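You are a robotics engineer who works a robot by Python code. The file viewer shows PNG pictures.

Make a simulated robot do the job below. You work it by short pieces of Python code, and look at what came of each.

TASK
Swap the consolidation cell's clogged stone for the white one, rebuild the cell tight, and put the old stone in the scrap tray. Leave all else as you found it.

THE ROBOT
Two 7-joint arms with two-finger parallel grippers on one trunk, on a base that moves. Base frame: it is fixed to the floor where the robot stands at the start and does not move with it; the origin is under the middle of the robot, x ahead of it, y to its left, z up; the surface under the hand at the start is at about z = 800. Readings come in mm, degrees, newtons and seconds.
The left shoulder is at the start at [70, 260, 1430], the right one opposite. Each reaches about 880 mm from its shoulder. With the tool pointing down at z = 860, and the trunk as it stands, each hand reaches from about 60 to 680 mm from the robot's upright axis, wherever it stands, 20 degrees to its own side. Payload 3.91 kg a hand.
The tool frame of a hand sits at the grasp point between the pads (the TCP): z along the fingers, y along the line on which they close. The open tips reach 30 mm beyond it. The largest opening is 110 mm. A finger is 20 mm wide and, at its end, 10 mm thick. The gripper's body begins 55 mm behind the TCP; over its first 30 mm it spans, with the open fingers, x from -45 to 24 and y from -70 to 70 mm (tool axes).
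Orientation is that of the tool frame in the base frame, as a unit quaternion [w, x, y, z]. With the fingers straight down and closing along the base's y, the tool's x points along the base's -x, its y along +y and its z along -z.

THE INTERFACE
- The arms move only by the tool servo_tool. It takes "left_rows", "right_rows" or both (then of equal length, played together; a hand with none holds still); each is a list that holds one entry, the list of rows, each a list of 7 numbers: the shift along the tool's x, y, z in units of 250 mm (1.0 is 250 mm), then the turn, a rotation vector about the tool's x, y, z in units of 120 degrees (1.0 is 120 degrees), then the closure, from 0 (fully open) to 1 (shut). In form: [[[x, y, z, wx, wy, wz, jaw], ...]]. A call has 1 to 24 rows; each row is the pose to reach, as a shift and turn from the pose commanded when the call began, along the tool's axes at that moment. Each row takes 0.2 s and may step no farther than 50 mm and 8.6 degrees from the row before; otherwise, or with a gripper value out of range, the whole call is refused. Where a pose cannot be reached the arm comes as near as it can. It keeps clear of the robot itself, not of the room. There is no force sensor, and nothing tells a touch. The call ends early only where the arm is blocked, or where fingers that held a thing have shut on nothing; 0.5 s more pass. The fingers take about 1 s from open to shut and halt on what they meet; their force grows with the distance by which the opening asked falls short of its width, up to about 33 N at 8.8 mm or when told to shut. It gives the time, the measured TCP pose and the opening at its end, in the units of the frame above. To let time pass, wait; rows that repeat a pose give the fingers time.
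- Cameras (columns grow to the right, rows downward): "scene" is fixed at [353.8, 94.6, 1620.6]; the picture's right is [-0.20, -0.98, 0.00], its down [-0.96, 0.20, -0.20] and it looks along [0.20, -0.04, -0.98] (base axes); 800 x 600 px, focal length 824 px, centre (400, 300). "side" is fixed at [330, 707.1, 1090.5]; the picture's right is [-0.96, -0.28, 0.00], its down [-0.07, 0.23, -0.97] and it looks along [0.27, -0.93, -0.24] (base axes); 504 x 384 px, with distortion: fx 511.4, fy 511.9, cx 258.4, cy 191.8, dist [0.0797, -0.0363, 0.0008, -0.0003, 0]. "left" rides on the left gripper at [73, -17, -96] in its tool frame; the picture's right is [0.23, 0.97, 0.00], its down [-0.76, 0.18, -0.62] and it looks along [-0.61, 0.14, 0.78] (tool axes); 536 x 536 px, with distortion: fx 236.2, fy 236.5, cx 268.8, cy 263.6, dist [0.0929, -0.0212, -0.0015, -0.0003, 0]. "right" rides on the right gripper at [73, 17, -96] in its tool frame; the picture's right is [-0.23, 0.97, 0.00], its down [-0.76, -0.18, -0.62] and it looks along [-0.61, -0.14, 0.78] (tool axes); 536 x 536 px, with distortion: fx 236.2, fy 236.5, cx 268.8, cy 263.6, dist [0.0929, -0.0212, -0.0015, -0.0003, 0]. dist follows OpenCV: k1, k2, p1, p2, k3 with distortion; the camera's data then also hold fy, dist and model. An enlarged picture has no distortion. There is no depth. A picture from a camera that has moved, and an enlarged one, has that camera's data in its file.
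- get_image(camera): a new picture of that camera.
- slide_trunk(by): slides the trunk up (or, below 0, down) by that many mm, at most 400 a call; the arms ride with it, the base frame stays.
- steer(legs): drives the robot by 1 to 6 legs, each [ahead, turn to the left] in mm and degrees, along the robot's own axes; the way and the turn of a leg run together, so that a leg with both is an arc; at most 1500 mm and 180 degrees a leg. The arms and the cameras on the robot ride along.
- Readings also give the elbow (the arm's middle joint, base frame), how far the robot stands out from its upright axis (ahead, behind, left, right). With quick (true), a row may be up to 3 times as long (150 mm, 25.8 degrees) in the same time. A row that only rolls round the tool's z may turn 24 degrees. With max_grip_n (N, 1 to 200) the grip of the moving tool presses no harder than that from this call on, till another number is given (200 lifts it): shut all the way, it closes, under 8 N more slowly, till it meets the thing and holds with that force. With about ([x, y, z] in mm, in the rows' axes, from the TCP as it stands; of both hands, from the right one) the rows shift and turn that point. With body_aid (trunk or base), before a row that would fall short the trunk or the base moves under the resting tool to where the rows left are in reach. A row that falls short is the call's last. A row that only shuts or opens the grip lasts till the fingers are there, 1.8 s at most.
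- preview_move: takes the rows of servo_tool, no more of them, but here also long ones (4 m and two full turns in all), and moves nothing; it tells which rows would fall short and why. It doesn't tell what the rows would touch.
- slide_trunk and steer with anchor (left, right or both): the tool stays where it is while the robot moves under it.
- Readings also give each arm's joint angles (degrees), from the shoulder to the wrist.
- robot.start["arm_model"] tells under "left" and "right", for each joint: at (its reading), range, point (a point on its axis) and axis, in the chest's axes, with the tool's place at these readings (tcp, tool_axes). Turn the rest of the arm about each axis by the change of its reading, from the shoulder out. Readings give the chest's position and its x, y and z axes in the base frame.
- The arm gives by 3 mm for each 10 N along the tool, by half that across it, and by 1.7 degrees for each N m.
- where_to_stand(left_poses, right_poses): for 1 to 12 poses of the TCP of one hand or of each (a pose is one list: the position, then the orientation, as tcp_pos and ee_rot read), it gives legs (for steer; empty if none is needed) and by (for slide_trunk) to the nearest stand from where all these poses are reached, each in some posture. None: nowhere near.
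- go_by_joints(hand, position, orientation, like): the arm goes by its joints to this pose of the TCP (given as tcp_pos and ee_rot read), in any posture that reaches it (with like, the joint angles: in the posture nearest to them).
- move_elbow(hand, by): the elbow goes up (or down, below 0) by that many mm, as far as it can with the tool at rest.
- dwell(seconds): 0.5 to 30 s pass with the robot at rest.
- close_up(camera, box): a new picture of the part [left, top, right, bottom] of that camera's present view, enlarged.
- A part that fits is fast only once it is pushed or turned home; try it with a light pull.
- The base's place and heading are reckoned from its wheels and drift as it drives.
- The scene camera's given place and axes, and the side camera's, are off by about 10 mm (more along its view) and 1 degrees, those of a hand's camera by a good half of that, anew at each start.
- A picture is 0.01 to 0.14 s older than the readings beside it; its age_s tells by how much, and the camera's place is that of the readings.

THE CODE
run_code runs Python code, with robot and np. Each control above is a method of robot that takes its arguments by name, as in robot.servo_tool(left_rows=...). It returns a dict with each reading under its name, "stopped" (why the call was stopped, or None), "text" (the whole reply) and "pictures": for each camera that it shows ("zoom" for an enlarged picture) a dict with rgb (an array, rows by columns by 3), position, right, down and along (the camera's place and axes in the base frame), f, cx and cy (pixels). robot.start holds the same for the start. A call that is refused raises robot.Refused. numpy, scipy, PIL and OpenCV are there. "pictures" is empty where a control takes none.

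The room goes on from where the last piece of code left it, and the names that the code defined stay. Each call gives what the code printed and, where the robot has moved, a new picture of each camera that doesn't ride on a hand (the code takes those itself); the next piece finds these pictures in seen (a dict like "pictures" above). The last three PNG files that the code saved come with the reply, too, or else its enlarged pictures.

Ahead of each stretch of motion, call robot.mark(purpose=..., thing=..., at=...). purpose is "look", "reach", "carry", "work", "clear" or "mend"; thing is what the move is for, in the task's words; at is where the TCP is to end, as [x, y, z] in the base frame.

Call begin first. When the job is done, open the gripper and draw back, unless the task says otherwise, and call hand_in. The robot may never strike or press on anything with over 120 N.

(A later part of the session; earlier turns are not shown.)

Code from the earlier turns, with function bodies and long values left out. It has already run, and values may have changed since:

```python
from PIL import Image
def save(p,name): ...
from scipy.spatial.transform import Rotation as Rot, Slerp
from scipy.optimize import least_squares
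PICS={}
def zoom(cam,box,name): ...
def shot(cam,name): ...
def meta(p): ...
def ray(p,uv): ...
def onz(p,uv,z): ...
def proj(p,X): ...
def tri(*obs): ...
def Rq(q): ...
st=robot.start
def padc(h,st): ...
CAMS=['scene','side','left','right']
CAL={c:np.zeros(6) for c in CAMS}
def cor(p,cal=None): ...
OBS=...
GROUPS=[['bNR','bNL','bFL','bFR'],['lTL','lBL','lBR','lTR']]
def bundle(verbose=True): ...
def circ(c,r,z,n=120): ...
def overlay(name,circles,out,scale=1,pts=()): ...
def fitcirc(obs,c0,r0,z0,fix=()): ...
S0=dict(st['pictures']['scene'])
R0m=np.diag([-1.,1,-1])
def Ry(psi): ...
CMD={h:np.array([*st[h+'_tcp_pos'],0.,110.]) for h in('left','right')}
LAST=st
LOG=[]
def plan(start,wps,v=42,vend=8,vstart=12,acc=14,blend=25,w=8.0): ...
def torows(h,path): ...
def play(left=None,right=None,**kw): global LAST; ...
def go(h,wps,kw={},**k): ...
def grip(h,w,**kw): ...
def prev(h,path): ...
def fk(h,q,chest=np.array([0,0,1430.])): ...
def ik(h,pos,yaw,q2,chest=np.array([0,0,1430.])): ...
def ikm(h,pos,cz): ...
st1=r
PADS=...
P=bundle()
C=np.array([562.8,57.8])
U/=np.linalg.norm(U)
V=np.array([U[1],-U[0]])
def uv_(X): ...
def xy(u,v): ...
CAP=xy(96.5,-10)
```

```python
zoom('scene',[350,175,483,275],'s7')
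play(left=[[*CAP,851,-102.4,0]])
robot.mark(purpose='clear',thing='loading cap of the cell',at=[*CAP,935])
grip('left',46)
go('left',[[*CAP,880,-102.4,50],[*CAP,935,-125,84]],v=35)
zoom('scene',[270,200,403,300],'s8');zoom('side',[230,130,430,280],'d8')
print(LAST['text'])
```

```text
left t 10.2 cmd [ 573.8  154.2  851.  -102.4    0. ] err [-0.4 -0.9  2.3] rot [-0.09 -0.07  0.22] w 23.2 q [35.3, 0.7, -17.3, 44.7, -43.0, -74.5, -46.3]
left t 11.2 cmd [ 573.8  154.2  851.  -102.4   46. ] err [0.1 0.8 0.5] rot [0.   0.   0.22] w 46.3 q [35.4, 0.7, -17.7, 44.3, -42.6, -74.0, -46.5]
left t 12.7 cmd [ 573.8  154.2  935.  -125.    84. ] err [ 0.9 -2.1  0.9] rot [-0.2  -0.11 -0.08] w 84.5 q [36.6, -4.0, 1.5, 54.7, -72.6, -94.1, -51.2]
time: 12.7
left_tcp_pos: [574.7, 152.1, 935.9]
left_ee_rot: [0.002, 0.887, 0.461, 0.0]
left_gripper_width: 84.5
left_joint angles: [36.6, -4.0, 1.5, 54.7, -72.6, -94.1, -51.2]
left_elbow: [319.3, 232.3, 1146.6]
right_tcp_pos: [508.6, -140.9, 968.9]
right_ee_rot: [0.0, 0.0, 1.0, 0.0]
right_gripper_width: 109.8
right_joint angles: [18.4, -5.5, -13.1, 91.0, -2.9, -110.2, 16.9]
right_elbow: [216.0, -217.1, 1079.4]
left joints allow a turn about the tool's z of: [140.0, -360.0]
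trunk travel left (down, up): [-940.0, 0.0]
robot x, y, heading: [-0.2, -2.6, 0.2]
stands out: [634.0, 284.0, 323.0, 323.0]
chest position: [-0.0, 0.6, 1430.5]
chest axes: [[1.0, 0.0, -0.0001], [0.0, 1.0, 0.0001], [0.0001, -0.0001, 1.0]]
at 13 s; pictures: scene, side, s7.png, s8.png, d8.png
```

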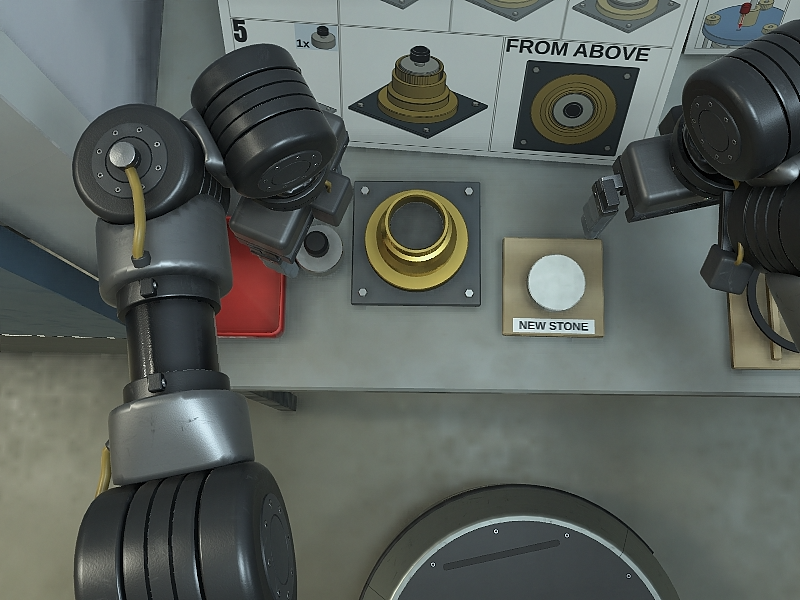

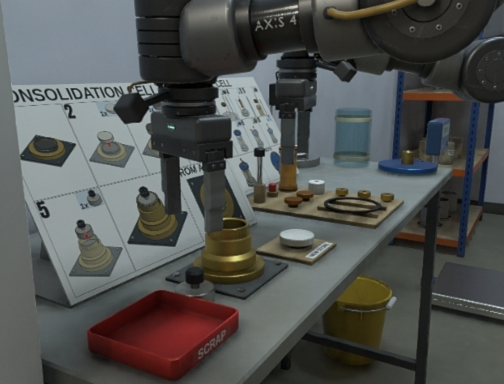

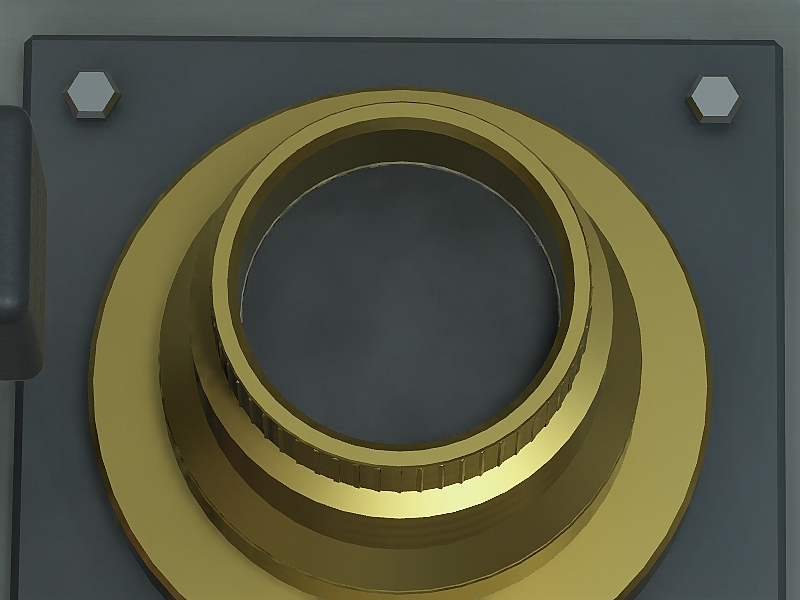

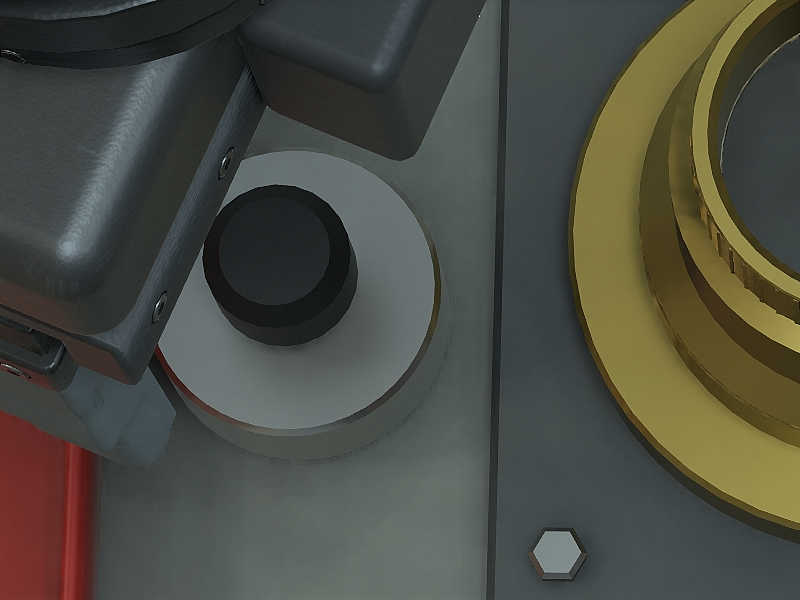

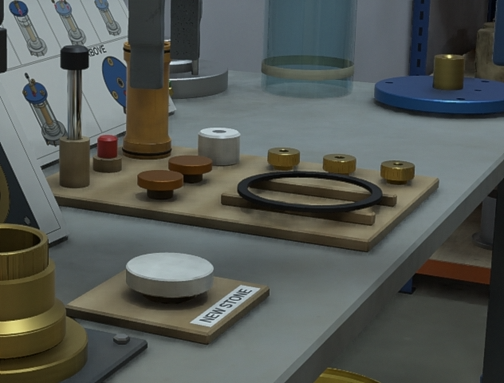

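```python
robot.mark(purpose='reach',thing='collar of the cell',at=[*C,892])
r=robot.steer(legs=[[0,-12.5]]);LAST=r;st2=r;print(r['text'])
print(meta(r['pictures']['scene']) if 'scene' in r['pictures'] else None)
def yawof(q): R=Rq(q)@R0m.T; return np.degrees(np.arctan2(R[1,0],R[0,0]))
print(yawof(r['left_ee_rot']),yawof(r['right_ee_rot']))
shot('left','L2');shot('right','R2');zoom('left',[130,20,430,320],'l9')
```

```text
time: 14.0
left_tcp_pos: [595.8, 21.2, 934.9]
left_ee_rot: [0.0, 0.933, 0.359, 0.0]
left_gripper_width: 84.5
left_joint angles: [36.7, -3.9, 1.1, 54.5, -72.3, -94.0, -51.2]
left_elbow: [363.1, 157.0, 1148.8]
right_tcp_pos: [465.1, -249.1, 969.9]
right_ee_rot: [0.001, 0.111, 0.994, 0.0]
right_gripper_width: 109.8
right_joint angles: [18.3, -5.6, -13.2, 91.0, -2.9, -110.2, 17.0]
right_elbow: [158.1, -258.9, 1083.9]
trunk travel left (down, up): [-940.0, 0.0]
robot x, y, heading: [1.8, 2.5, -12.9]
stands out: [634.0, 284.0, 323.0, 323.0]
chest position: [-0.4, 0.9, 1431.3]
chest axes: [[0.9748, -0.2232, -0.0004], [0.2232, 0.9748, -0.001], [0.0006, 0.0009, 1.0]]
None
-137.9085183745746 -12.743657441924176
at 14 s; pictures: scene, side, L2.png, R2.png, l9.png
```

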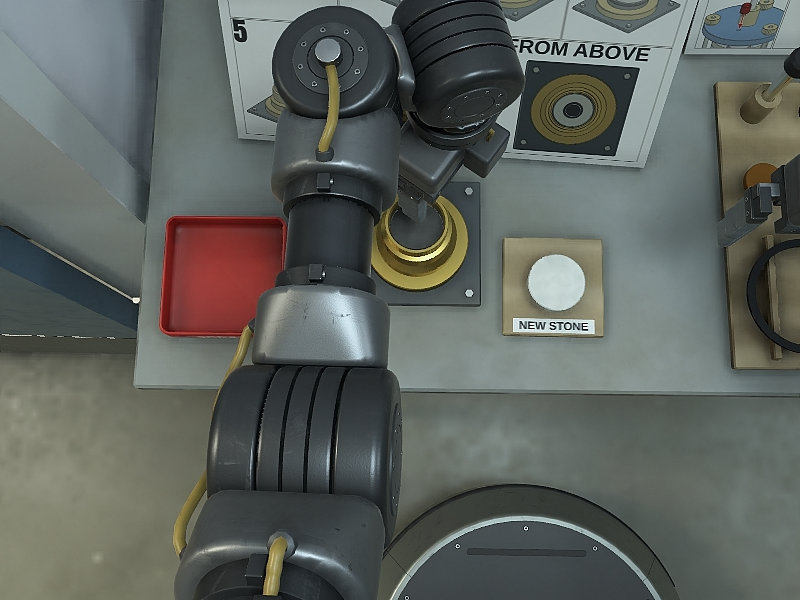

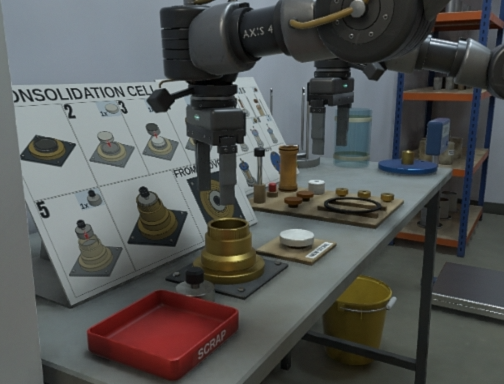

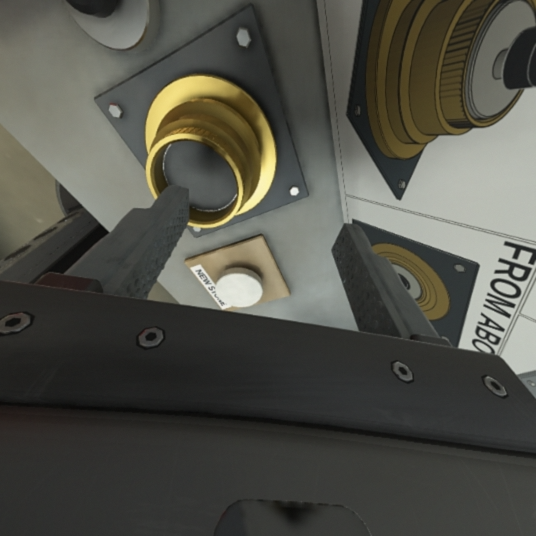

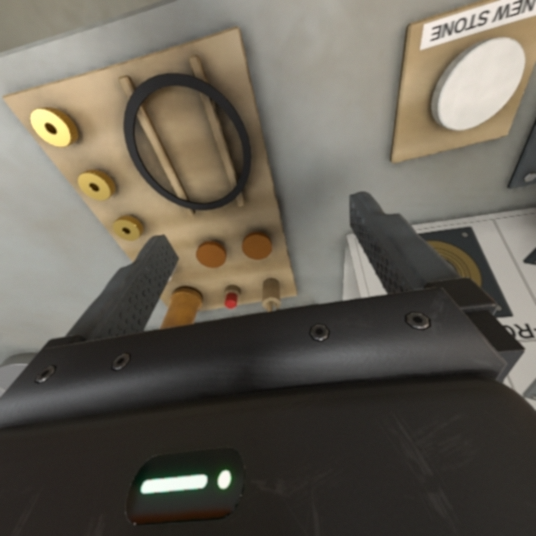

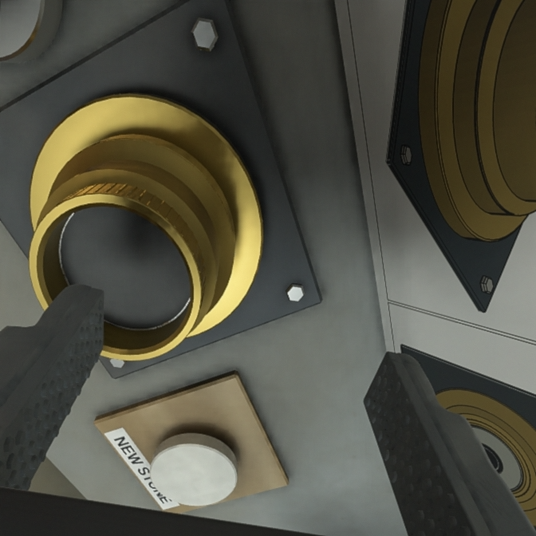

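```python
def reg(obs,zfree=True):
    """offset d such that map point + d = place in the readings' frame"""
    def f(x):
        res=[]
        for n,k,uv in obs:
            p=cor(PICS[n]);X=P[k] if isinstance(k,str) else np.array(k,float);c=np.r_[C,810]
            X=Rot.from_euler('z',x[3],degrees=True).apply(X-c)+c+x[:3]
            res+=list((proj(p,X)[0]-uv))
        return res+[x[2]*(0.3 if zfree else 100),x[3]*1]
    s=least_squares(f,np.zeros(4));return s.x.round(2),np.round(s.fun,1)
print(reg([('l9','bFL',(204,35)),('l9','bFR',(294.5,293.5)),('l9','bNR',(117,363)),('L2','bNL',(114,111)),('l9','lTL',(121,428)),('l9','lBL',(104,433))]))
print(reg([('R2','lBR',(424,23)),('R2','lTR',(420,50)),('R2','bFR',(531,177))]))
zoom('side',[170,165,270,255],'d9')
print(proj(cor(PICS['d9']),padc('left',st2)).round(0), meta(PICS['d9']))
overlay('d9',[(C,29.5,875.4)],'a.png',2,pts=padc('left',st2))
```

```text
(array([-5.22, -3.26, -3.51, -0.23]), array([-0.2, -0.2,  0. , -0. , -0.4, -1.7,  1.1,  0.1,  0.7,  0.4, -0.9,
        1.8, -1.1, -0.2]))
(array([-0.45, -1.43,  1.49, -0.05]), array([-0. ,  0.7,  0.1, -0.7, -0.1, -0.1,  0.4, -0.1]))
[[250. 162.]
 [306. 155.]
 [166. 107.]
 [217. 102.]] {'position': array([ 330. ,  707.1, 1090.5]), 'right': array([-0.9602, -0.2795,  0.    ]), 'down': array([-0.0657,  0.2257, -0.972 ]), 'along': array([ 0.2716, -0.9332, -0.2351]), 'f': 2178.6, 'cx': 415.0, 'cy': 114.0, 'age_s': 0.049, 'cam': 'side'}
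at 14 s; pictures: d9.png, a.png
```

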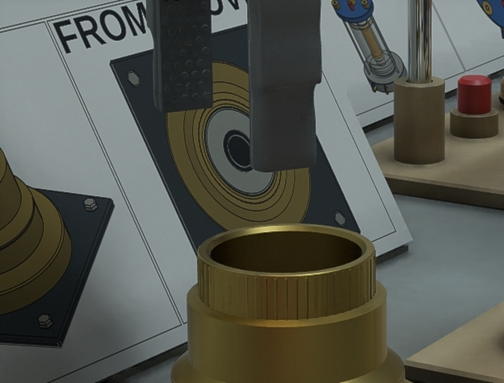

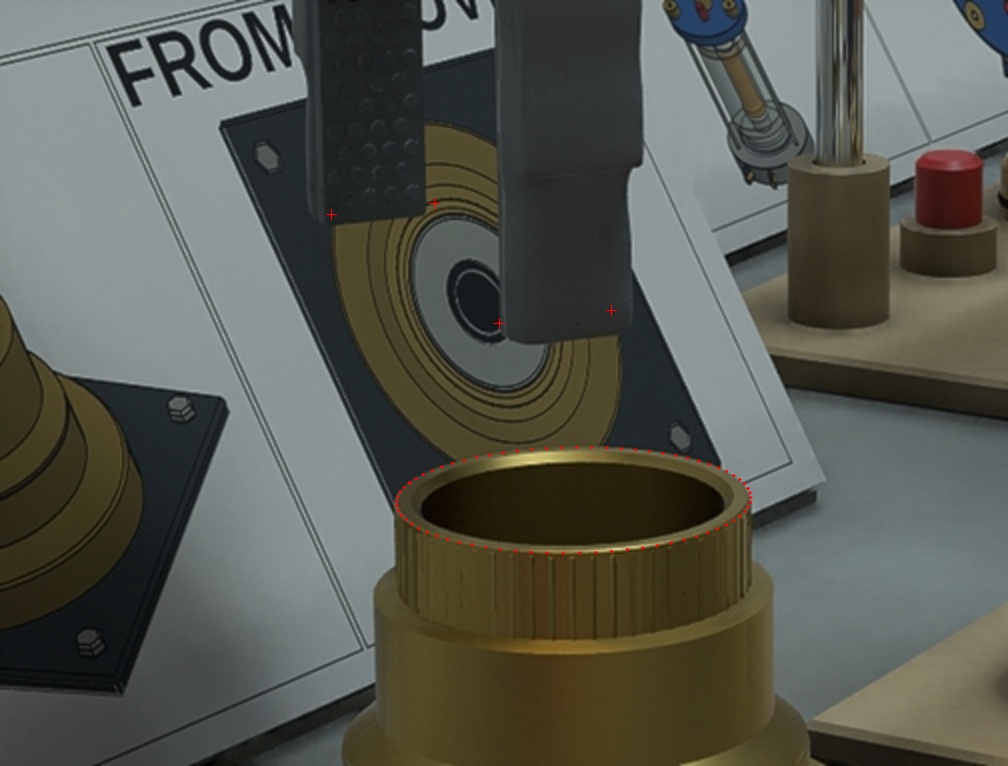

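```python
def camR(p):
    R=np.stack([p['right'],p['down'],p['along']],1);Uu,_,Vt=np.linalg.svd(R);return Uu@Vt
NOMt={'left':np.array([73.,-17,-96]),'right':np.array([73.,17,-96])}
def nomR(s):
    al=-NOMt[s]/np.linalg.norm(NOMt[s]);a=np.array([-0.6066,0.1414*(1 if s=='left' else -1),0.7823]);r=np.cross(a,[0,0,1.]);r/=np.linalg.norm(r);a/=np.linalg.norm(a);return np.stack([r,np.cross(a,r),a],1)
NOMR={s:nomR(s) for s in NOMt}
def tcp_from_cam(p):
    R=camR(p)@NOMR[p['cam']].T;return np.array(p['position'])-R@NOMt[p['cam']],R
# stations: hand, tcp reading, rot, opening, picture, after turn
def lg(i): h,c,e,er=LOG[i];return c[:3]+e,Rot.from_rotvec(np.radians(er)).as_matrix()@Ry(c[3])
def rd(s,h): return np.array(s[h+'_tcp_pos']),Rq(s[h+'_ee_rot'])
STN={'L0':('left',*rd(st,'left'),110,'l0',0),'R0':('right',*rd(st,'right'),110,'r0',0),'L1':('left',*rd(st1,'left'),56,'l1',0),
'L4':('left',*lg(2),23.4,'l4',0),'L6':('left',*lg(4),23.4,'l6',0),'L9':('left',*rd(st2,'left'),84.2,'l9',1),'R2':('right',*rd(st2,'right'),110,'R2',1)}
for k,s in STN.items():
    t,R=tcp_from_cam(PICS[s[4]]);print(k,(t-s[1]).round(1),np.degrees(Rot.from_matrix(R@s[2].T).as_rotvec()).round(2))
PST={'l0':'L0','lf1':'L0','lf2':'L0','L0':'L0','r0':'R0','rf1':'R0','rf2':'R0','l1':'L1','L1':'L1','l4':'L4','l6':'L6','l9':'L9','L2':'L9','R2':'R2'}
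PAD2=[(n,('L0' if h=='left' else 'R0') if s is st else 'L1',sx,sy,uv,sg) for n,h,s,sx,sy,uv,sg in PADS]
PAD2+=[('d9','L9',1,1,(163,112),3),('d9','L9',-1,1,(213,107),3),('l9','L9',1,1,(387,351),2),('l9','L9',-1,1,(362,399),2),('l9','L9',1,-1,(104,290),2),('l4','L4',1,-1,(236,233),2),('l4','L4',1,1,(321,255),2)]
OBS['bFL']+=[('l9',(204,35))];OBS['bFR']+=[('l9',(294.5,293.5)),('R2',(531,177)),('l4',(105,242))];OBS['bNR']+=[('l9',(117,363))];OBS['bNL']+=[('L2',(114,111)),('l4',(466,112)),('l6',(144,301)),('d6',(417,312))]
OBS['lTL']+=[('l9',(121,428))];OBS['lBL']+=[('l9',(104,433))];OBS['lBR']+=[('R2',(424,23))];OBS['lTR']+=[('R2',(420,50))]
def bundle2(verbose=False):
    global HC,DR,POSE
    names=list(OBS);sn=list(STN);ns=len(sn)
    x0=np.concatenate([np.concatenate([CAL[c] for c in CAMS]),[10,30,0,0,0,0],np.zeros(6*ns),np.ravel([P[k] if k in P else onz(PICS[OBS[k][0][0]],OBS[k][0][1],810) for k in names])])
    base={}
    for k,s in STN.items():
        t,R=tcp_from_cam(PICS[s[4]]);base[k]=((t+s[1])/2,Rot.from_matrix([R,s[2]]).mean().as_matrix())
    o=30+6*ns
    def f(x,rep=False):
        cal={c:x[6*i:6*i+6] for i,c in enumerate(CAMS)};hw,tz,dw=x[24:27];dr=x[27:30];Pp=dict(zip(names,x[o:].reshape(-1,3)));res=[];cc={};pose={}
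        for i,k in enumerate(sn):
            e=x[30+6*i:36+6*i];t,R=base[k];t=t+e[:3];R=Rot.from_rotvec(np.radians(e[3:])).as_matrix()@R
            if STN[k][5]:
                Z=Rot.from_euler('z',-dr[2],degrees=True).as_matrix();c=np.r_[C,0];t=Z@(t-c-np.r_[dr[:2],0])+c;R=Z@R
            pose[k]=(t,R);res+=list(e/np.array([.5,.5,.5,.1,.1,.1]))
        hc={h:(NOMt[h]+NOMR[h]@cal[h][:3],NOMR[h]@Rot.from_rotvec(np.radians(cal[h][3:])).as_matrix()) for h in NOMt}
        def cp(n):
            if n not in cc:
                p=PICS[n]
                if n in PST:
                    t,R=pose[PST[n]];q=dict(p);q['position']=t+R@hc[p['cam']][0];q['right'],q['down'],q['along']=(R@hc[p['cam']][1]).T;cc[n]=q
                else: cc[n]=cor(p,cal)
            return cc[n]
        for c in CAMS: res+=list(cal[c]/((1 if c in('scene','side') else .6)*np.array([10,10,15,1,1,1])))
        res+=[(hw-10)/.5,(tz-30)/.5,dw/.5,dr[0]/5,dr[1]/5,dr[2]/.5]
        for n,k,sx,sy,uv,sg in PAD2:
            t,R=pose[k];e=proj(cp(n),t+R@np.array([sx*hw,sy*(STN[k][3]/2+dw),tz]))[0]-uv;res+=list(e/sg)
            if rep: print(n,k,sx,sy,e.round(1))
        for k in names:
            for n,uv in OBS[k]:
                e=proj(cp(n),Pp[k])[0]-uv;res+=list(e/1.1)
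                if rep: print(k,n,e.round(1))
        for g in GROUPS:
            z=np.array([Pp[k][2] for k in g]);res+=list((z-z.mean())/.1)
        f.out=(hc,dr,pose,Pp);return np.array(res)
    s=least_squares(f,x0);x=s.x;f(x,verbose);HC,DR,POSE,Pp=f.out;sd=np.sqrt(np.diag(np.linalg.inv(s.jac.T@s.jac)))
    for i,c in enumerate(CAMS): CAL[c]=x[6*i:6*i+6];print(c,CAL[c].round(2),sd[6*i:6*i+6].round(2))
    print('pad',x[24:27].round(2),'drift',DR.round(2),sd[27:30].round(2),'cost',round(s.cost,1))
    for i,k in enumerate(sn): print(k,x[30+6*i:36+6*i].round(2))
    print('centre',np.mean([Pp[k] for k in GROUPS[0]],0).round(2));return Pp
P=bundle2(True)
```

```text
L0 [-1.5  0.4  0.9] [-0.02 -0.   -0.03]
R0 [ 1.  -0.9 -0.3] [ 0.01 -0.   -0.07]
L1 [-2.2  1.8  0.5] [ 0.08 -0.05  0.01]
L4 [-1.1  1.1 -0.1] [ 0.13  0.21 -0.15]
L6 [-2.8  0.6 -0.9] [-0.02 -0.04 -0.01]
L9 [-4.5  1.8 -1. ] [-0.01  0.11  0.1 ]
R2 [ 1.   0.4 -2. ] [-0.02  0.09 -0.09]
lf1 L0 1 -1 [ 2.1 -1.6]
lf1 L0 -1 -1 [-0.6  0.6]
lf2 L0 1 1 [-1.6  0.6]
lf2 L0 -1 1 [-1.2 -0.2]
rf1 R0 1 -1 [0.2 0.4]
rf1 R0 -1 -1 [1.1 1.4]
rf2 R0 1 1 [-1.2 -0.8]
rf2 R0 -1 1 [-1.  -5.3]
df L0 1 -1 [-4.6  0.9]
df L0 -1 -1 [0.4 0.3]
df L0 1 1 [-0.7 -3.5]
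df2 R0 1 -1 [-0.8  2.3]
df2 R0 -1 -1 [0.2 1.1]
sf R0 1 1 [ 4.2 -1.2]
sf2 L0 1 -1 [-2.5  1.9]
d3 L1 1 -1 [-0.9  0.5]
d3 L1 -1 -1 [ 1.9 -0.7]
d3 L1 1 1 [ 0.8 -2.5]
l1 L1 1 -1 [ 0.3 -0.4]
l1 L1 1 1 [-0.  -0.2]
d9 L9 1 1 [-0.2 -0.2]
d9 L9 -1 1 [ 0.4 -0.6]
l9 L9 1 1 [ 0.2 -0.2]
l9 L9 -1 1 [0.8 2.3]
l9 L9 1 -1 [ 0.4 -0.3]
l4 L4 1 -1 [-2.5  1.4]
l4 L4 1 1 [ 2.1 -1.2]
bNR s0 [-0.3 -0.2]
bNR r0 [0.6 1.1]
bNR d1 [-0.1 -1.5]
bNR d2 [ 0.4 -0.3]
bNR l1 [-0.1 -1. ]
bNR l9 [-0.3 -1.3]
bNL s0 [ 0.1 -0. ]
bNL l0 [0.  0.2]
bNL d0 [ 0.3 -0.1]
bNL sf2 [-0.2  0.4]
bNL l1 [-0.8  0.2]
bNL L2 [0.3 0.1]
bNL l4 [-0.3  0.7]
bNL l6 [0.2 0. ]
bNL d6 [0.5 1.5]
bFL s0 [ 0.7 -0.1]
bFL d1 [-0.1 -0.2]
bFL l1 [ 0.  -0.1]
bFL l9 [-0.5 -0.5]
bFR s0 [0. 0.]
bFR l1 [0.5 0.1]
bFR l9 [0.6 0.5]
bFR R2 [-0.4 -0.2]
bFR l4 [ 0.4 -0.3]
lTL s0 [-0.3 -0.4]
lTL r0 [ 0.1 -0.7]
lTL d2 [ 0.  -0.2]
lTL l9 [0.9 0.2]
lBL s0 [ 0.1 -0.6]
lBL r0 [0.2 0.1]
lBL d2 [0.  0.8]
lBL l9 [-0.6  1.5]
lBR s0 [0.3 0.2]
lBR r0 [0.3 0.3]
lBR d2 [0.2 0.8]
lBR R2 [-0.1  0.4]
lTR s0 [-0.5  0.3]
lTR r0 [-0.8 -0.3]
lTR d2 [-0.8 -0.9]
lTR R2 [-0.  -0.8]
scene [-5.86  6.79  6.33 -0.78 -1.12  0.15] [4.48 4.06 1.92 0.29 0.32 0.13]
side [ 6.1   0.68 -5.   -0.09 -0.37 -0.21] [2.23 1.94 2.52 0.14 0.17 0.15]
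left [ 1.9   2.9  10.63 -0.22 -0.31 -0.04] [0.6  0.58 0.71 0.19 0.21 0.13]
right [ 6.62  1.07 -0.88  0.11  0.4   0.1 ] [0.69 0.8  0.86 0.27 0.21 0.15]
pad [ 9.77 29.98  0.54] drift [-0.26 -2.47 -0.3 ] [0.75 0.74 0.18] cost 23.3
L0 [-0.17 -0.19 -0.09 -0.01 -0.01  0.01]
R0 [ 0.12  0.38  0.4   0.04 -0.01 -0.03]
L1 [-0.38 -0.31 -0.26 -0.04  0.04 -0.  ]
L4 [ 0.38  0.1  -0.08  0.01 -0.02 -0.02]
L6 [ 0.08 -0.02 -0.01 -0.   -0.    0.  ]
L9 [ 0.13  0.1   0.16 -0.    0.01  0.02]
R2 [-0.13 -0.07 -0.11 -0.02  0.02  0.01]
centre [561.99  57.39 809.13]
at 14 s; pictures: none, as the robot has not moved
```

```python
print('knurl top',fitcirc([('s0',[(128,205),(310,205),(219,119),(219,293)]),('d1',[(154,124),(333,121),(244,149)])],C,29,875))
print('mid top',fitcirc([('s0',[(118,220),(320,220),(219,319)]),('d1',[(145,168),(344,166),(244,200)])],C,33,860))
print('base top',fitcirc([('s0',[(71,255),(367,255),(219,113),(219,397)]),('d1',[(93,290),(399,287),(246,349)])],C,52,815))
print('stone',fitcirc([('s0',[(535,378),(702,378),(618,298),(618,459)]),('d2',[(138,120),(332,121),(235,88),(235,151)])],[493,-70],29,825))
print('cap knob',fitcirc([('s8',[(203,256),(350,256),(276,184),(276,327)])],CAP,12,840,fix=(3,)))
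for k in POSE: t,R=POSE[k]; print(k,t.round(2),np.degrees(Rot.from_matrix(R@R0m.T).as_euler('zyx')).round(2))
t,R=POSE['L9'];M=R@R0m.T
CMD['left']=np.array([*t,np.degrees(np.arctan2(M[1,0],M[0,0])),84.]);print(CMD['left'])
C=np.array([562.0,57.2])
prev('left',[[*C,930,-170,84]]+[[*C,892,a,84] for a in(-190,-210,-230,-250,-270)])
prev('left',[[*C,930,-170,84]]+[[*C,892,a,84] for a in(-200,-120,-40,40,80,100,120,140,160,180,200)])
prev('left',[[489,-67,900,-60,84],[489,-67,846,-12,84]])
```

```text
knurl top (array([562.26,  57.09,  29.53, 875.68]), array([ 0.2, -0. , -0.4, -0.8,  0.2,  0.7,  0.1]))
mid top (array([561.85,  57.26,  33.38, 859.83]), array([ 0.1,  0.4,  0.6, -0.2, -0.9, -0.3]))
base top (array([562.15,  57.11,  51.6 , 816.66]), array([ 0.5,  0.1, -0.4, -1.4, -0.1,  1. ,  0.3]))
stone (array([488.87, -66.31,  28.15, 827.2 ]), array([ 0.3,  0.6, -0.8,  0. ,  0.1, -0.6,  0.8,  0.6]))
cap knob (array([572.34, 154.87,  11.93, 840.  ]), array([-0.1, -0.1,  0.1,  0.1]))
L0 [534.99 232.53 942.06] [-0.01 -0.01 -0.02]
R0 [ 509.01 -140.86  969.35] [-0.07 -0.02  0.05]
L1 [561.94  57.29 944.4 ] [ 0.12 -0.21  0.12]
L4 [562.75  58.23 911.77] [ 0.02 -0.15  0.19]
L6 [572.07 153.57 852.86] [-1.0218e+02 -9.0000e-02 -1.0000e-01]
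L9 [594.14  24.81 934.56] [-1.3754e+02  6.0000e-02 -1.0000e-02]
R2 [ 467.33 -246.98  968.82] [-12.49  -0.05  -0.05]
[ 594.1397501    24.80890601  934.55716234 -137.5357234    84.        ]
every row is in reach
every row is in reach
left hand would fall short: row 1 (row 1: the arm would meet the robot's body; short by 7.0 mm and 4.0 degrees; another posture of the arm reaches the last pose; with body_aid the robot looks for a place from which the rows are in reach)
at 14 s; pictures: scene, side
```

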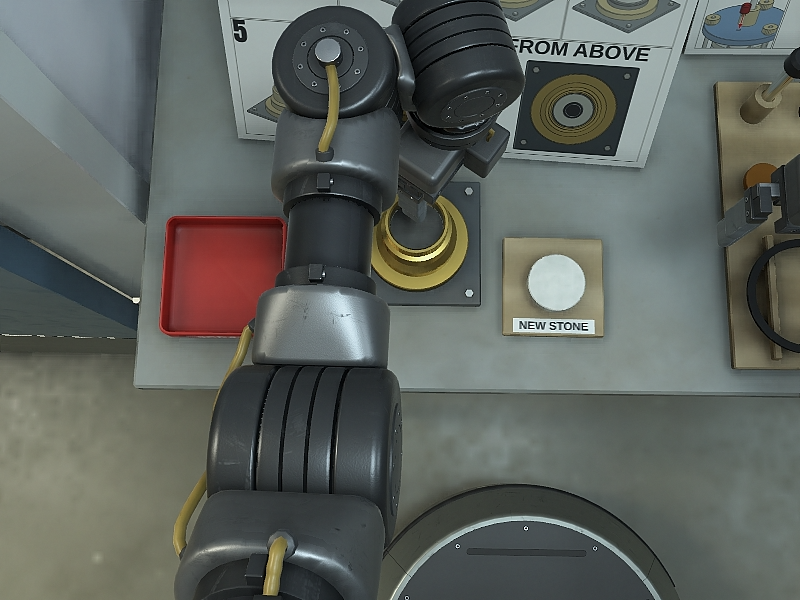

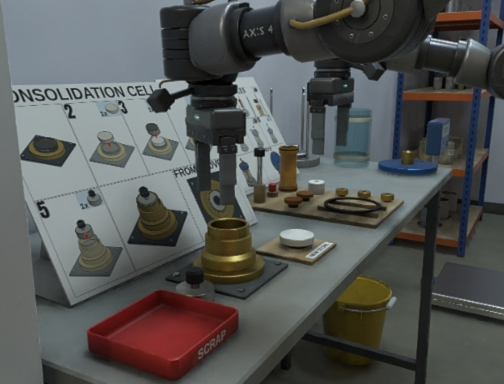

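```python
C=np.array([562.1,57.2]);CAP=np.array([572.3,154.5])
robot.mark(purpose='reach',thing='collar of the cell',at=[*C,892.5])
go('left',[[*C,918,-188,84],[*C,892.5,-200,80]],v=25,vend=5,blend=10)
shot('left','L10');zoom('left',[100,40,440,380],'l10');zoom('side',[175,205,285,289],'d10');print(LAST['text'])
```

```text
left t 16.4 cmd [ 562.1   57.2  892.5 -200.    80. ] err [ 0.  -3.5 -0.6] rot [ 0.29  0.3  -0.15] w 81.4 q [28.2, -1.1, -0.2, 61.9, -67.8, -91.0, -118.7]
time: 16.4
left_tcp_pos: [562.1, 53.7, 891.9]
left_ee_rot: [-0.002, 0.985, -0.175, -0.003]
left_gripper_width: 81.4
left_joint angles: [28.2, -1.1, -0.2, 61.9, -67.8, -91.0, -118.7]
left_elbow: [326.6, 186.9, 1117.0]
right_tcp_pos: [464.1, -248.9, 970.9]
right_ee_rot: [0.001, 0.111, 0.994, 0.0]
right_gripper_width: 109.8
right_joint angles: [18.3, -5.5, -13.2, 91.0, -2.9, -110.1, 17.0]
right_elbow: [158.1, -258.9, 1083.9]
left joints allow a turn about the tool's z of: [150.0, -320.0]
trunk travel left (down, up): [-940.0, 0.0]
robot x, y, heading: [1.9, 2.5, -12.9]
stands out: [638.0, 284.0, 323.0, 323.0]
chest position: [1.1, -1.1, 1430.4]
chest axes: [[0.9749, -0.2225, -0.0002], [0.2225, 0.9749, 0.0], [0.0002, 0.0, 1.0]]
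at 16 s; pictures: scene, side, L10.png, l10.png, d10.png
```

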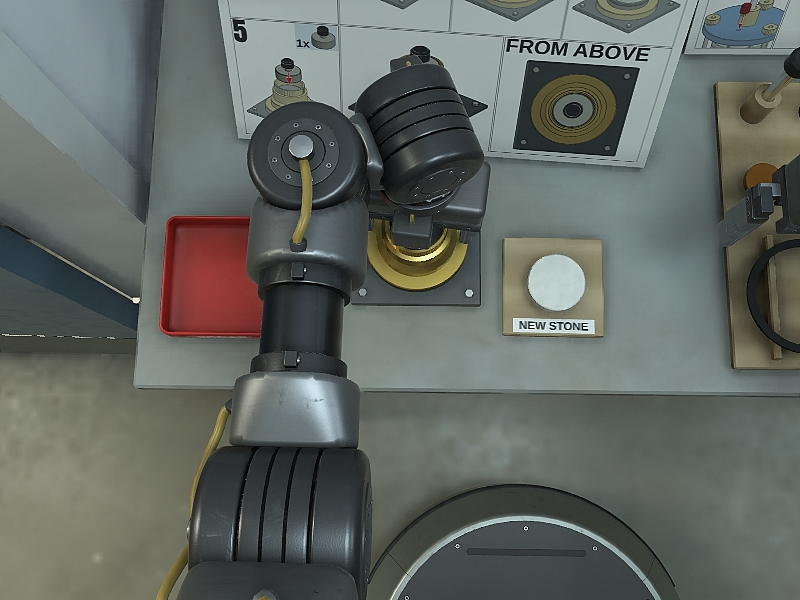

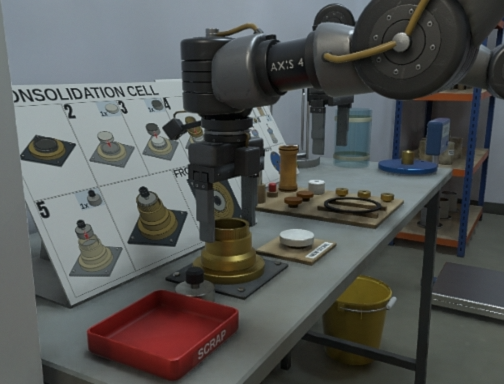

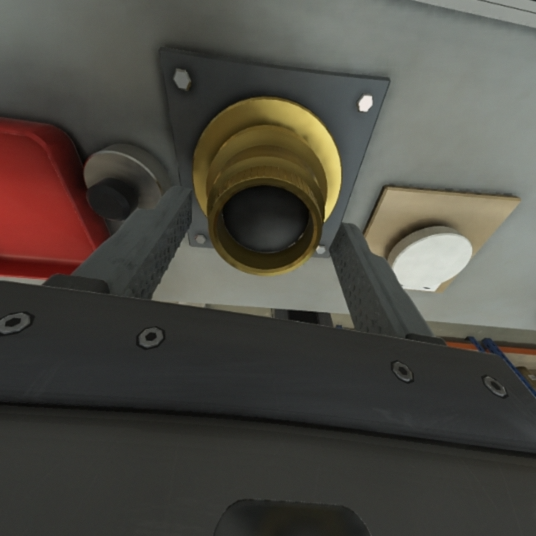

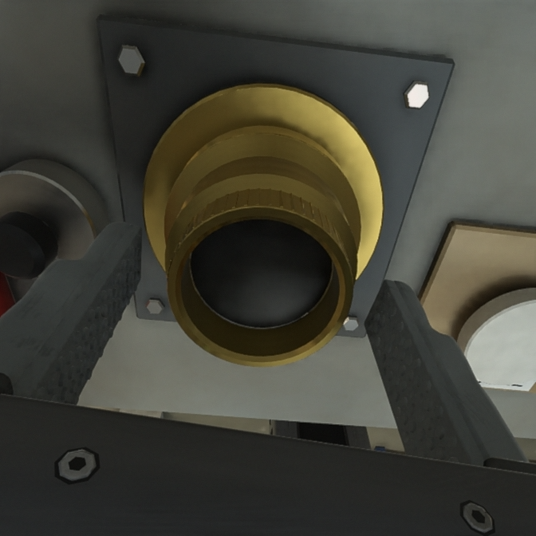

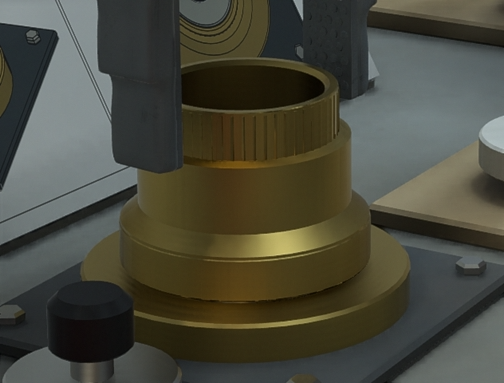

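```python
def hcam(n,t,R):
    p=PICS[n];q=dict(p);q['position']=t+R@HC[p['cam']][0];q['right'],q['down'],q['along']=(R@HC[p['cam']][1]).T;return q
FIX={}
_cor=cor
def cor(p,cal=None):
    if cal is None and id(p) in FIX: return FIX[id(p)]
    return _cor(p,cal)
def locate(n,obs,also=()):
    t0,R0=tcp_from_cam(PICS[n]);R0=Rot.from_euler('z',.3,degrees=True).as_matrix()@R0;c=CMD['left'][:3]
    def g(x): return c+x[:3],Rot.from_rotvec(np.radians(x[3:])).as_matrix()@R0
    def f(x):
        q=hcam(n,*g(x));return np.r_[np.ravel([proj(q,P[k])[0]-uv for k,uv in obs.items()]),x[3:]/.12,x[:3]/3]
    s=least_squares(f,np.zeros(6));t,R=g(s.x)
    for m in (n,*also): FIX[id(PICS[m])]=hcam(m,t,R)
    print('TCP',t.round(2),'minus cmd',s.x[:3].round(2),'res',s.fun[:-6].round(1),'tilt',np.degrees(Rot.from_matrix(R@Ry(CMD['left'][3]).T).as_rotvec()).round(2));return t,R
locate('l10',dict(bFL=(129.5,59),bFR=(418,96),bNL=(153.5,306.5),bNR=(351,325)))
print(fitcirc([('l10',[(166,280),(354,285),(258,368)])],C,29.5,875.7,fix=(2,3)))
overlay('l10',[(C,29.5,875.7),(C,51.6,816.7)],'a.png',2)
```

```text
TCP [561.29  56.74 892.06] minus cmd [-0.81 -0.46 -0.44] res [-0.1  1.1  0.2 -1.2  0.2  0.8 -0.3 -0.7] tilt [0.25 0.34 0.31]
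(array([561.77,  57.44,  29.5 , 875.7 ]), array([0.3, 0.3, 0.2]))
at 16 s; pictures: a.png
```

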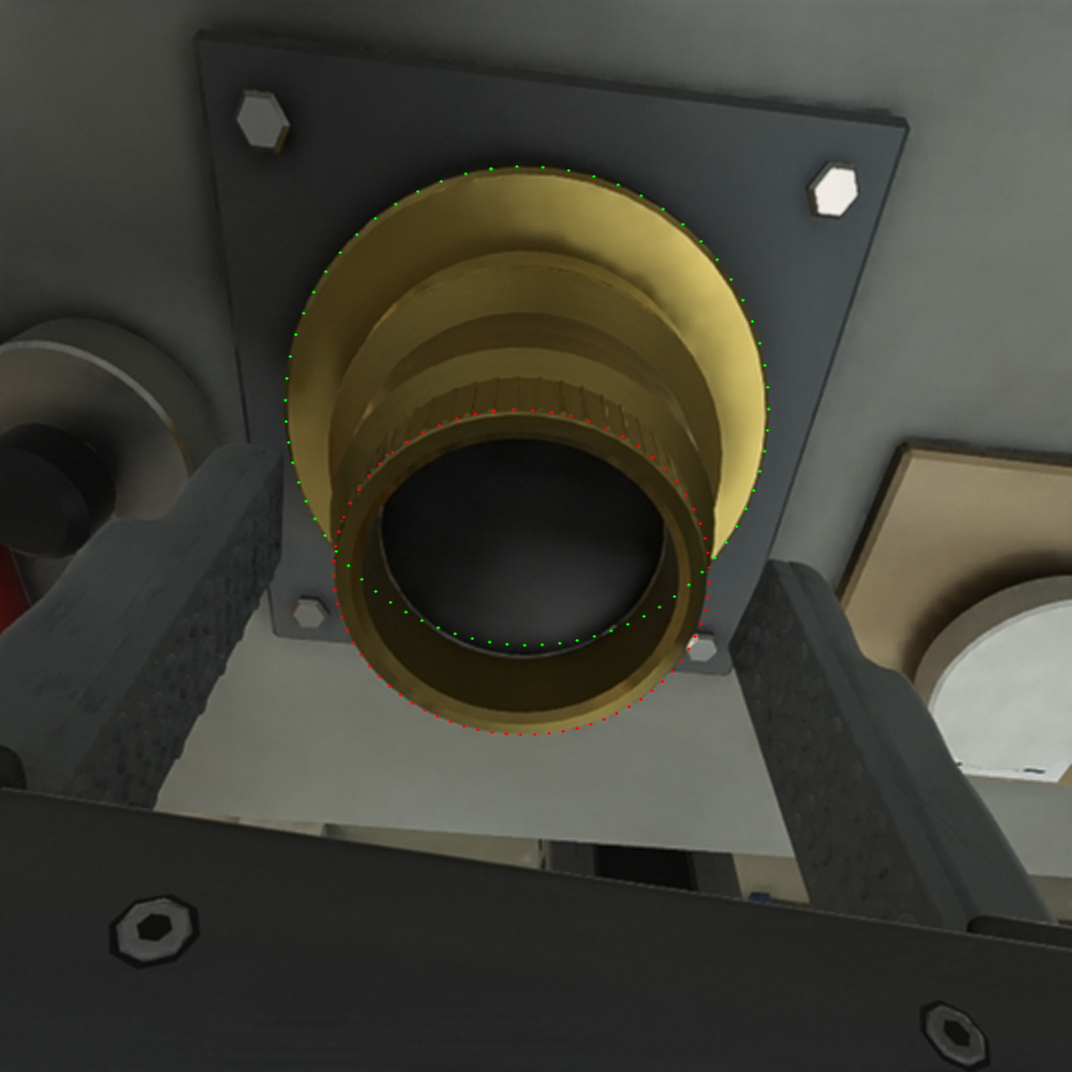

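```python
CMD['left'][:3]+=[-.6,-.5,-.4]
BOX=[186,215,270,279]
zoom('side',BOX,'k0')
play(left=[[*C,892.2,-200,0]],max_grip_n=200)
zoom('side',BOX,'k1');zoom('left',[180,110,360,290],'h1')
robot.mark(purpose='work',thing='collar of the cell (unscrew)',at=[*C,896])
go('left',[[*C,893.4,-80,0]],v=40,vstart=10,vend=20,w=8.4)
zoom('side',BOX,'k2');zoom('left',[180,110,360,290],'h2')
def cat(names,out='a.png'): Image.fromarray(np.hstack([np.asarray(PICS[n]['rgb']).astype(np.uint8) for n in names])).save(out)
cat(['k0','k1','k2']);cat(['h1','h2'],'b.png')
```

```text
left t 17.6 cmd [ 562.1   57.2  892.2 -200.     0. ] err [ 0.7 -2.8  0.8] rot [ 0.    0.   -0.39] w 58.2 q [28.2, -0.9, -0.5, 62.1, -68.1, -90.7, -118.8]
left t 21.7 cmd [562.1  57.2 893.4 -80.    0. ] err [ 1.  -2.5 -0.6] rot [ 0.16  0.01 -0.18] w 58.2 q [20.8, -3.5, -5.8, 73.7, -14.8, -95.1, -46.0]
at 22 s; pictures: scene, side, h2.png, a.png, b.png
```

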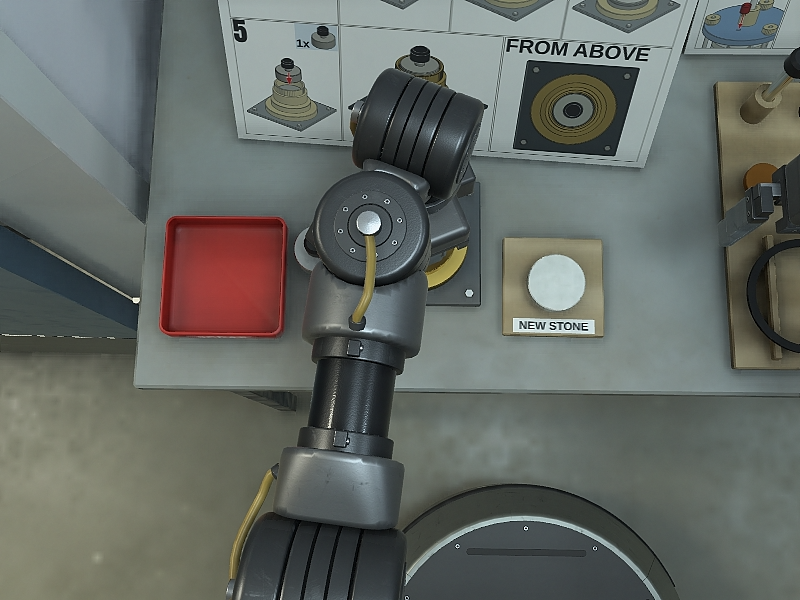

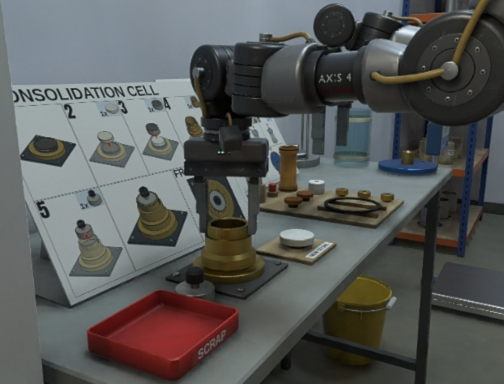

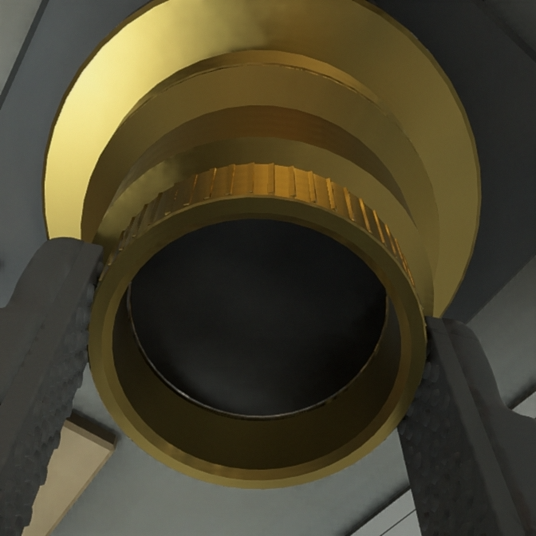

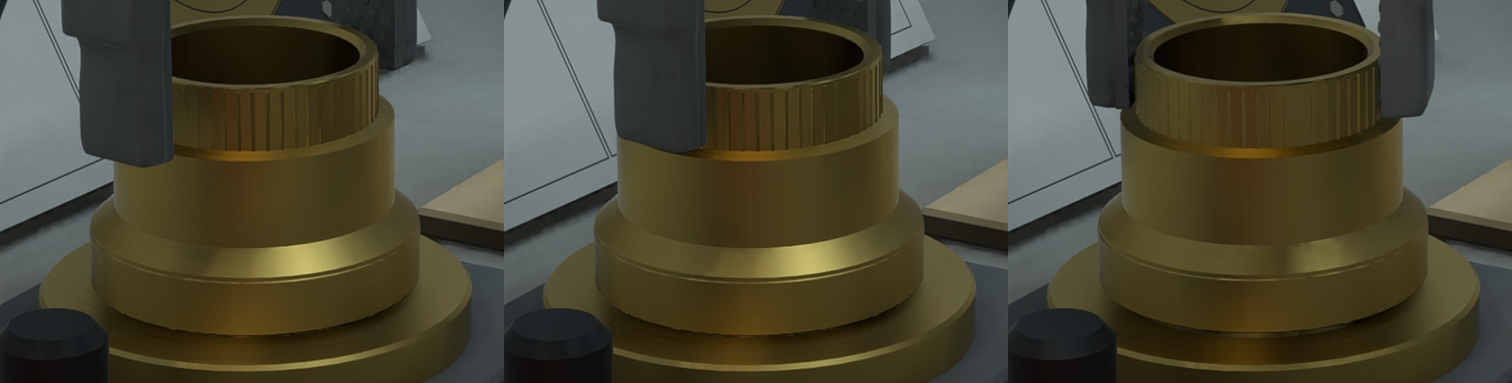

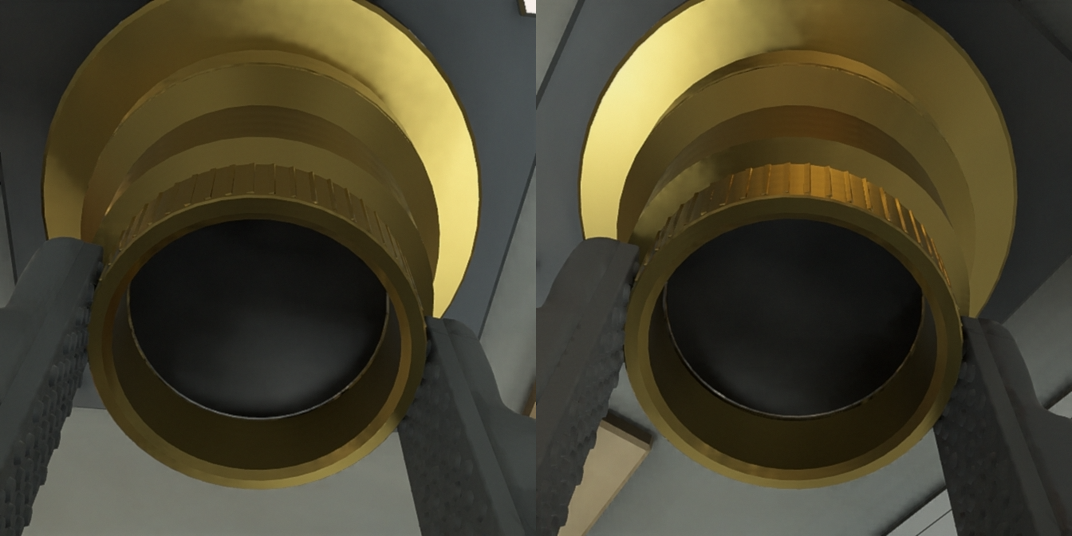

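```python
from scipy import ndimage as ndi
def gray(n): return np.asarray(PICS[n]['rgb']).astype(float).mean(2)
def rise(n,ref='k0',reg=(230,290,190,330),rng=40):
    a=ndi.gaussian_filter(np.log(gray(ref)+10),1,order=(1,0));b=ndi.gaussian_filter(np.log(gray(n)+10),1,order=(1,0));y0,y1,x0,x1=reg;A=a[y0:y1,x0:x1]
    ds=np.arange(-6,rng,.1);sc=[]
    for d in ds:
        B=ndi.shift(b[:,x0:x1],(d,0),order=1)[y0:y1];sc.append((A*B).sum()/np.sqrt((A*A).sum()*(B*B).sum()))
    i=np.argmax(sc);p=cor(PICS[ref]);k=(proj(p,[550,93,833])-proj(p,[550,93,834]))[0,1]
    return round(ds[i]/k,2),round(sc[i],2)
print(rise('k1'),rise('k2'),rise('k2',reg=(70,170,220,330)))
```

```text
(np.float64(-0.0), np.float64(0.99)) (np.float64(0.68), np.float64(0.72)) (np.float64(0.7), np.float64(0.85))
at 22 s; pictures: none, as the robot has not moved
```

```python
def roll(yaw1,z1,w,step=16,**kw):
    c=CMD['left'].copy();n=int(np.ceil(abs(yaw1-c[3])/step))+1
    s=np.r_[.5,np.ones(n-2),.5];s=np.cumsum(s)/s.sum()
    path=[[c[0],c[1],c[2]+(z1-c[2])*a,c[3]+(yaw1-c[3])*a,w] for a in s]
    try: return play(left=path,**kw)
    except robot.Refused as e:
        print('refused',e)
        for p in path[:-1]: p[2]=(c[2]+z1)/2
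        return play(left=path,**kw)
roll(70,896.7,0)
zoom('side',BOX,'k3');zoom('left',[180,110,360,290],'h3');print(rise('k3'))
cat(['k0','k3']);cat(['h1','h3'],'b.png');print(LAST["left joints allow a turn about the tool's z of"])
```

```text
left t 24.4 cmd [562.1  57.2 896.7  70.    0. ] err [-0.3 -1.2 -2.8] rot [-0.04  0.25 -0.11] w 58.0 q [24.5, -5.4, -19.5, 67.5, 53.5, -94.1, 49.3]
(np.float64(1.53), np.float64(0.36))
[340.0, -70.0]
at 24 s; pictures: scene, side, h3.png, a.png, b.png
```

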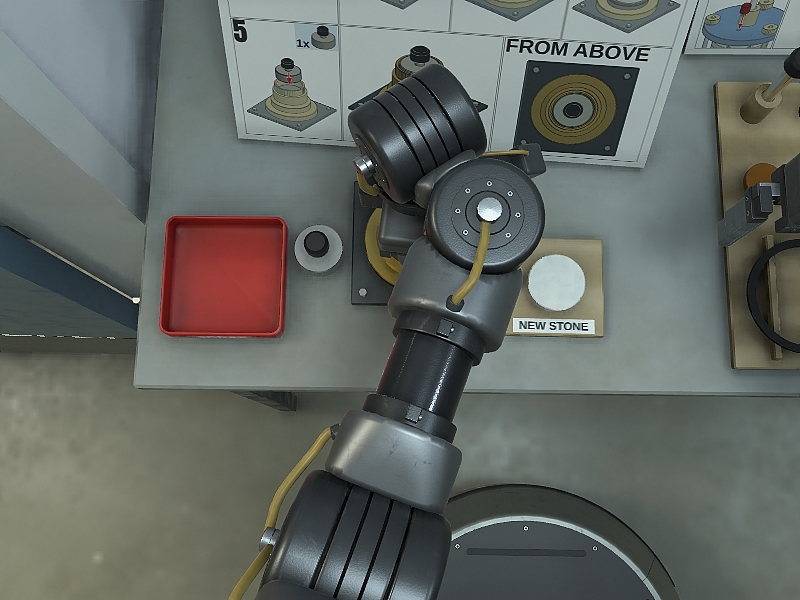

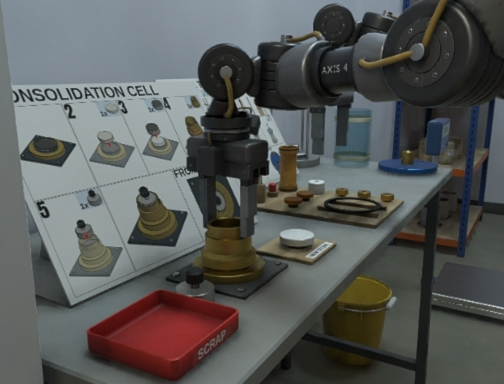

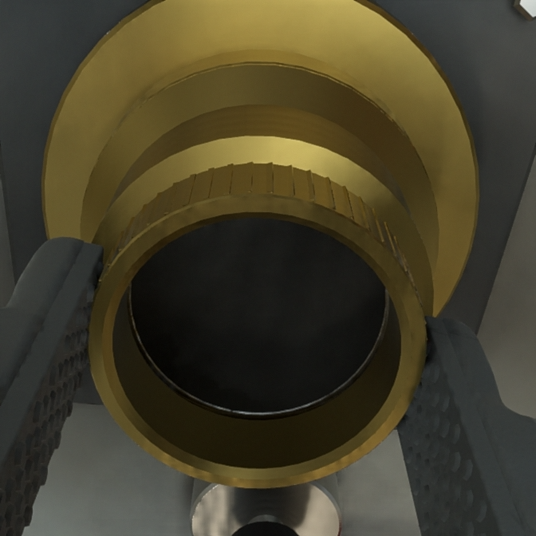

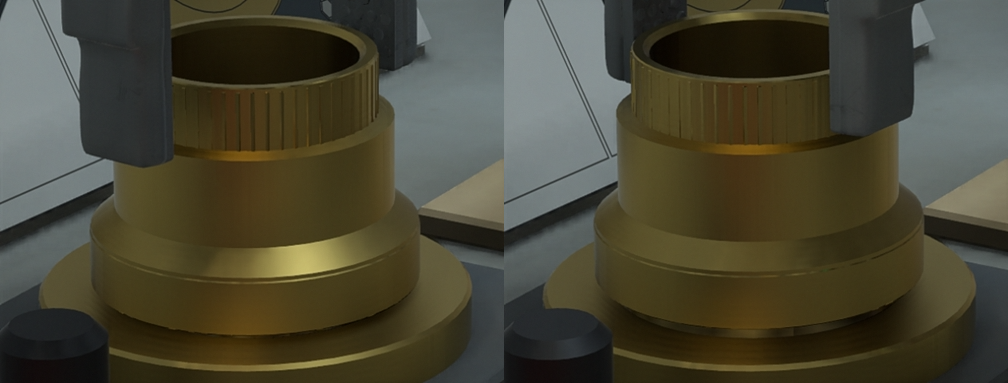

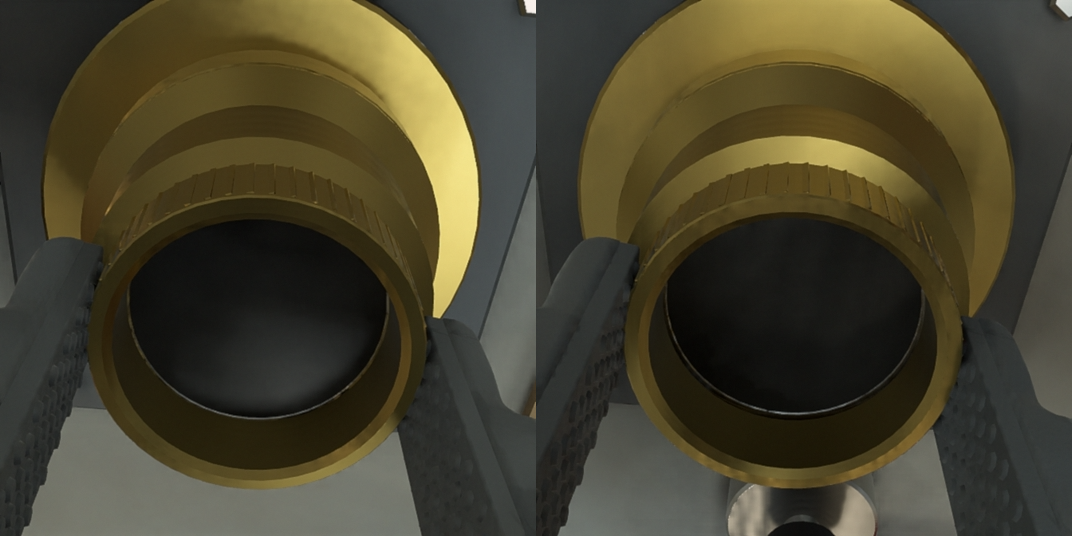

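```python
t=robot.preview_move(left_rows=[torows('left',[[*C,897.5,a,0] for a in(100,130,150,165,180)])])['text'];print(t)
if 'every row' in t:
    roll(180,897.6,0)
    zoom('side',BOX,'k4');zoom('left',[180,110,360,290],'h4');print(rise('k4'))
    cat(['k0','k4']);cat(['h1','h4'],'b.png');print(LAST["left joints allow a turn about the tool's z of"])
```

```text
every row is in reach
left t 26.3 cmd [562.1  57.2 897.6 180.    0. ] err [-0.4 -2.1 -1.4] rot [-0.11  0.23  0.  ] w 58.0 q [27.4, -7.8, -19.0, 62.3, 70.7, -92.3, 142.6]
(np.float64(2.13), np.float64(0.9))
[360.0, -40.0]
at 26 s; pictures: scene, side, h4.png, a.png, b.png
```

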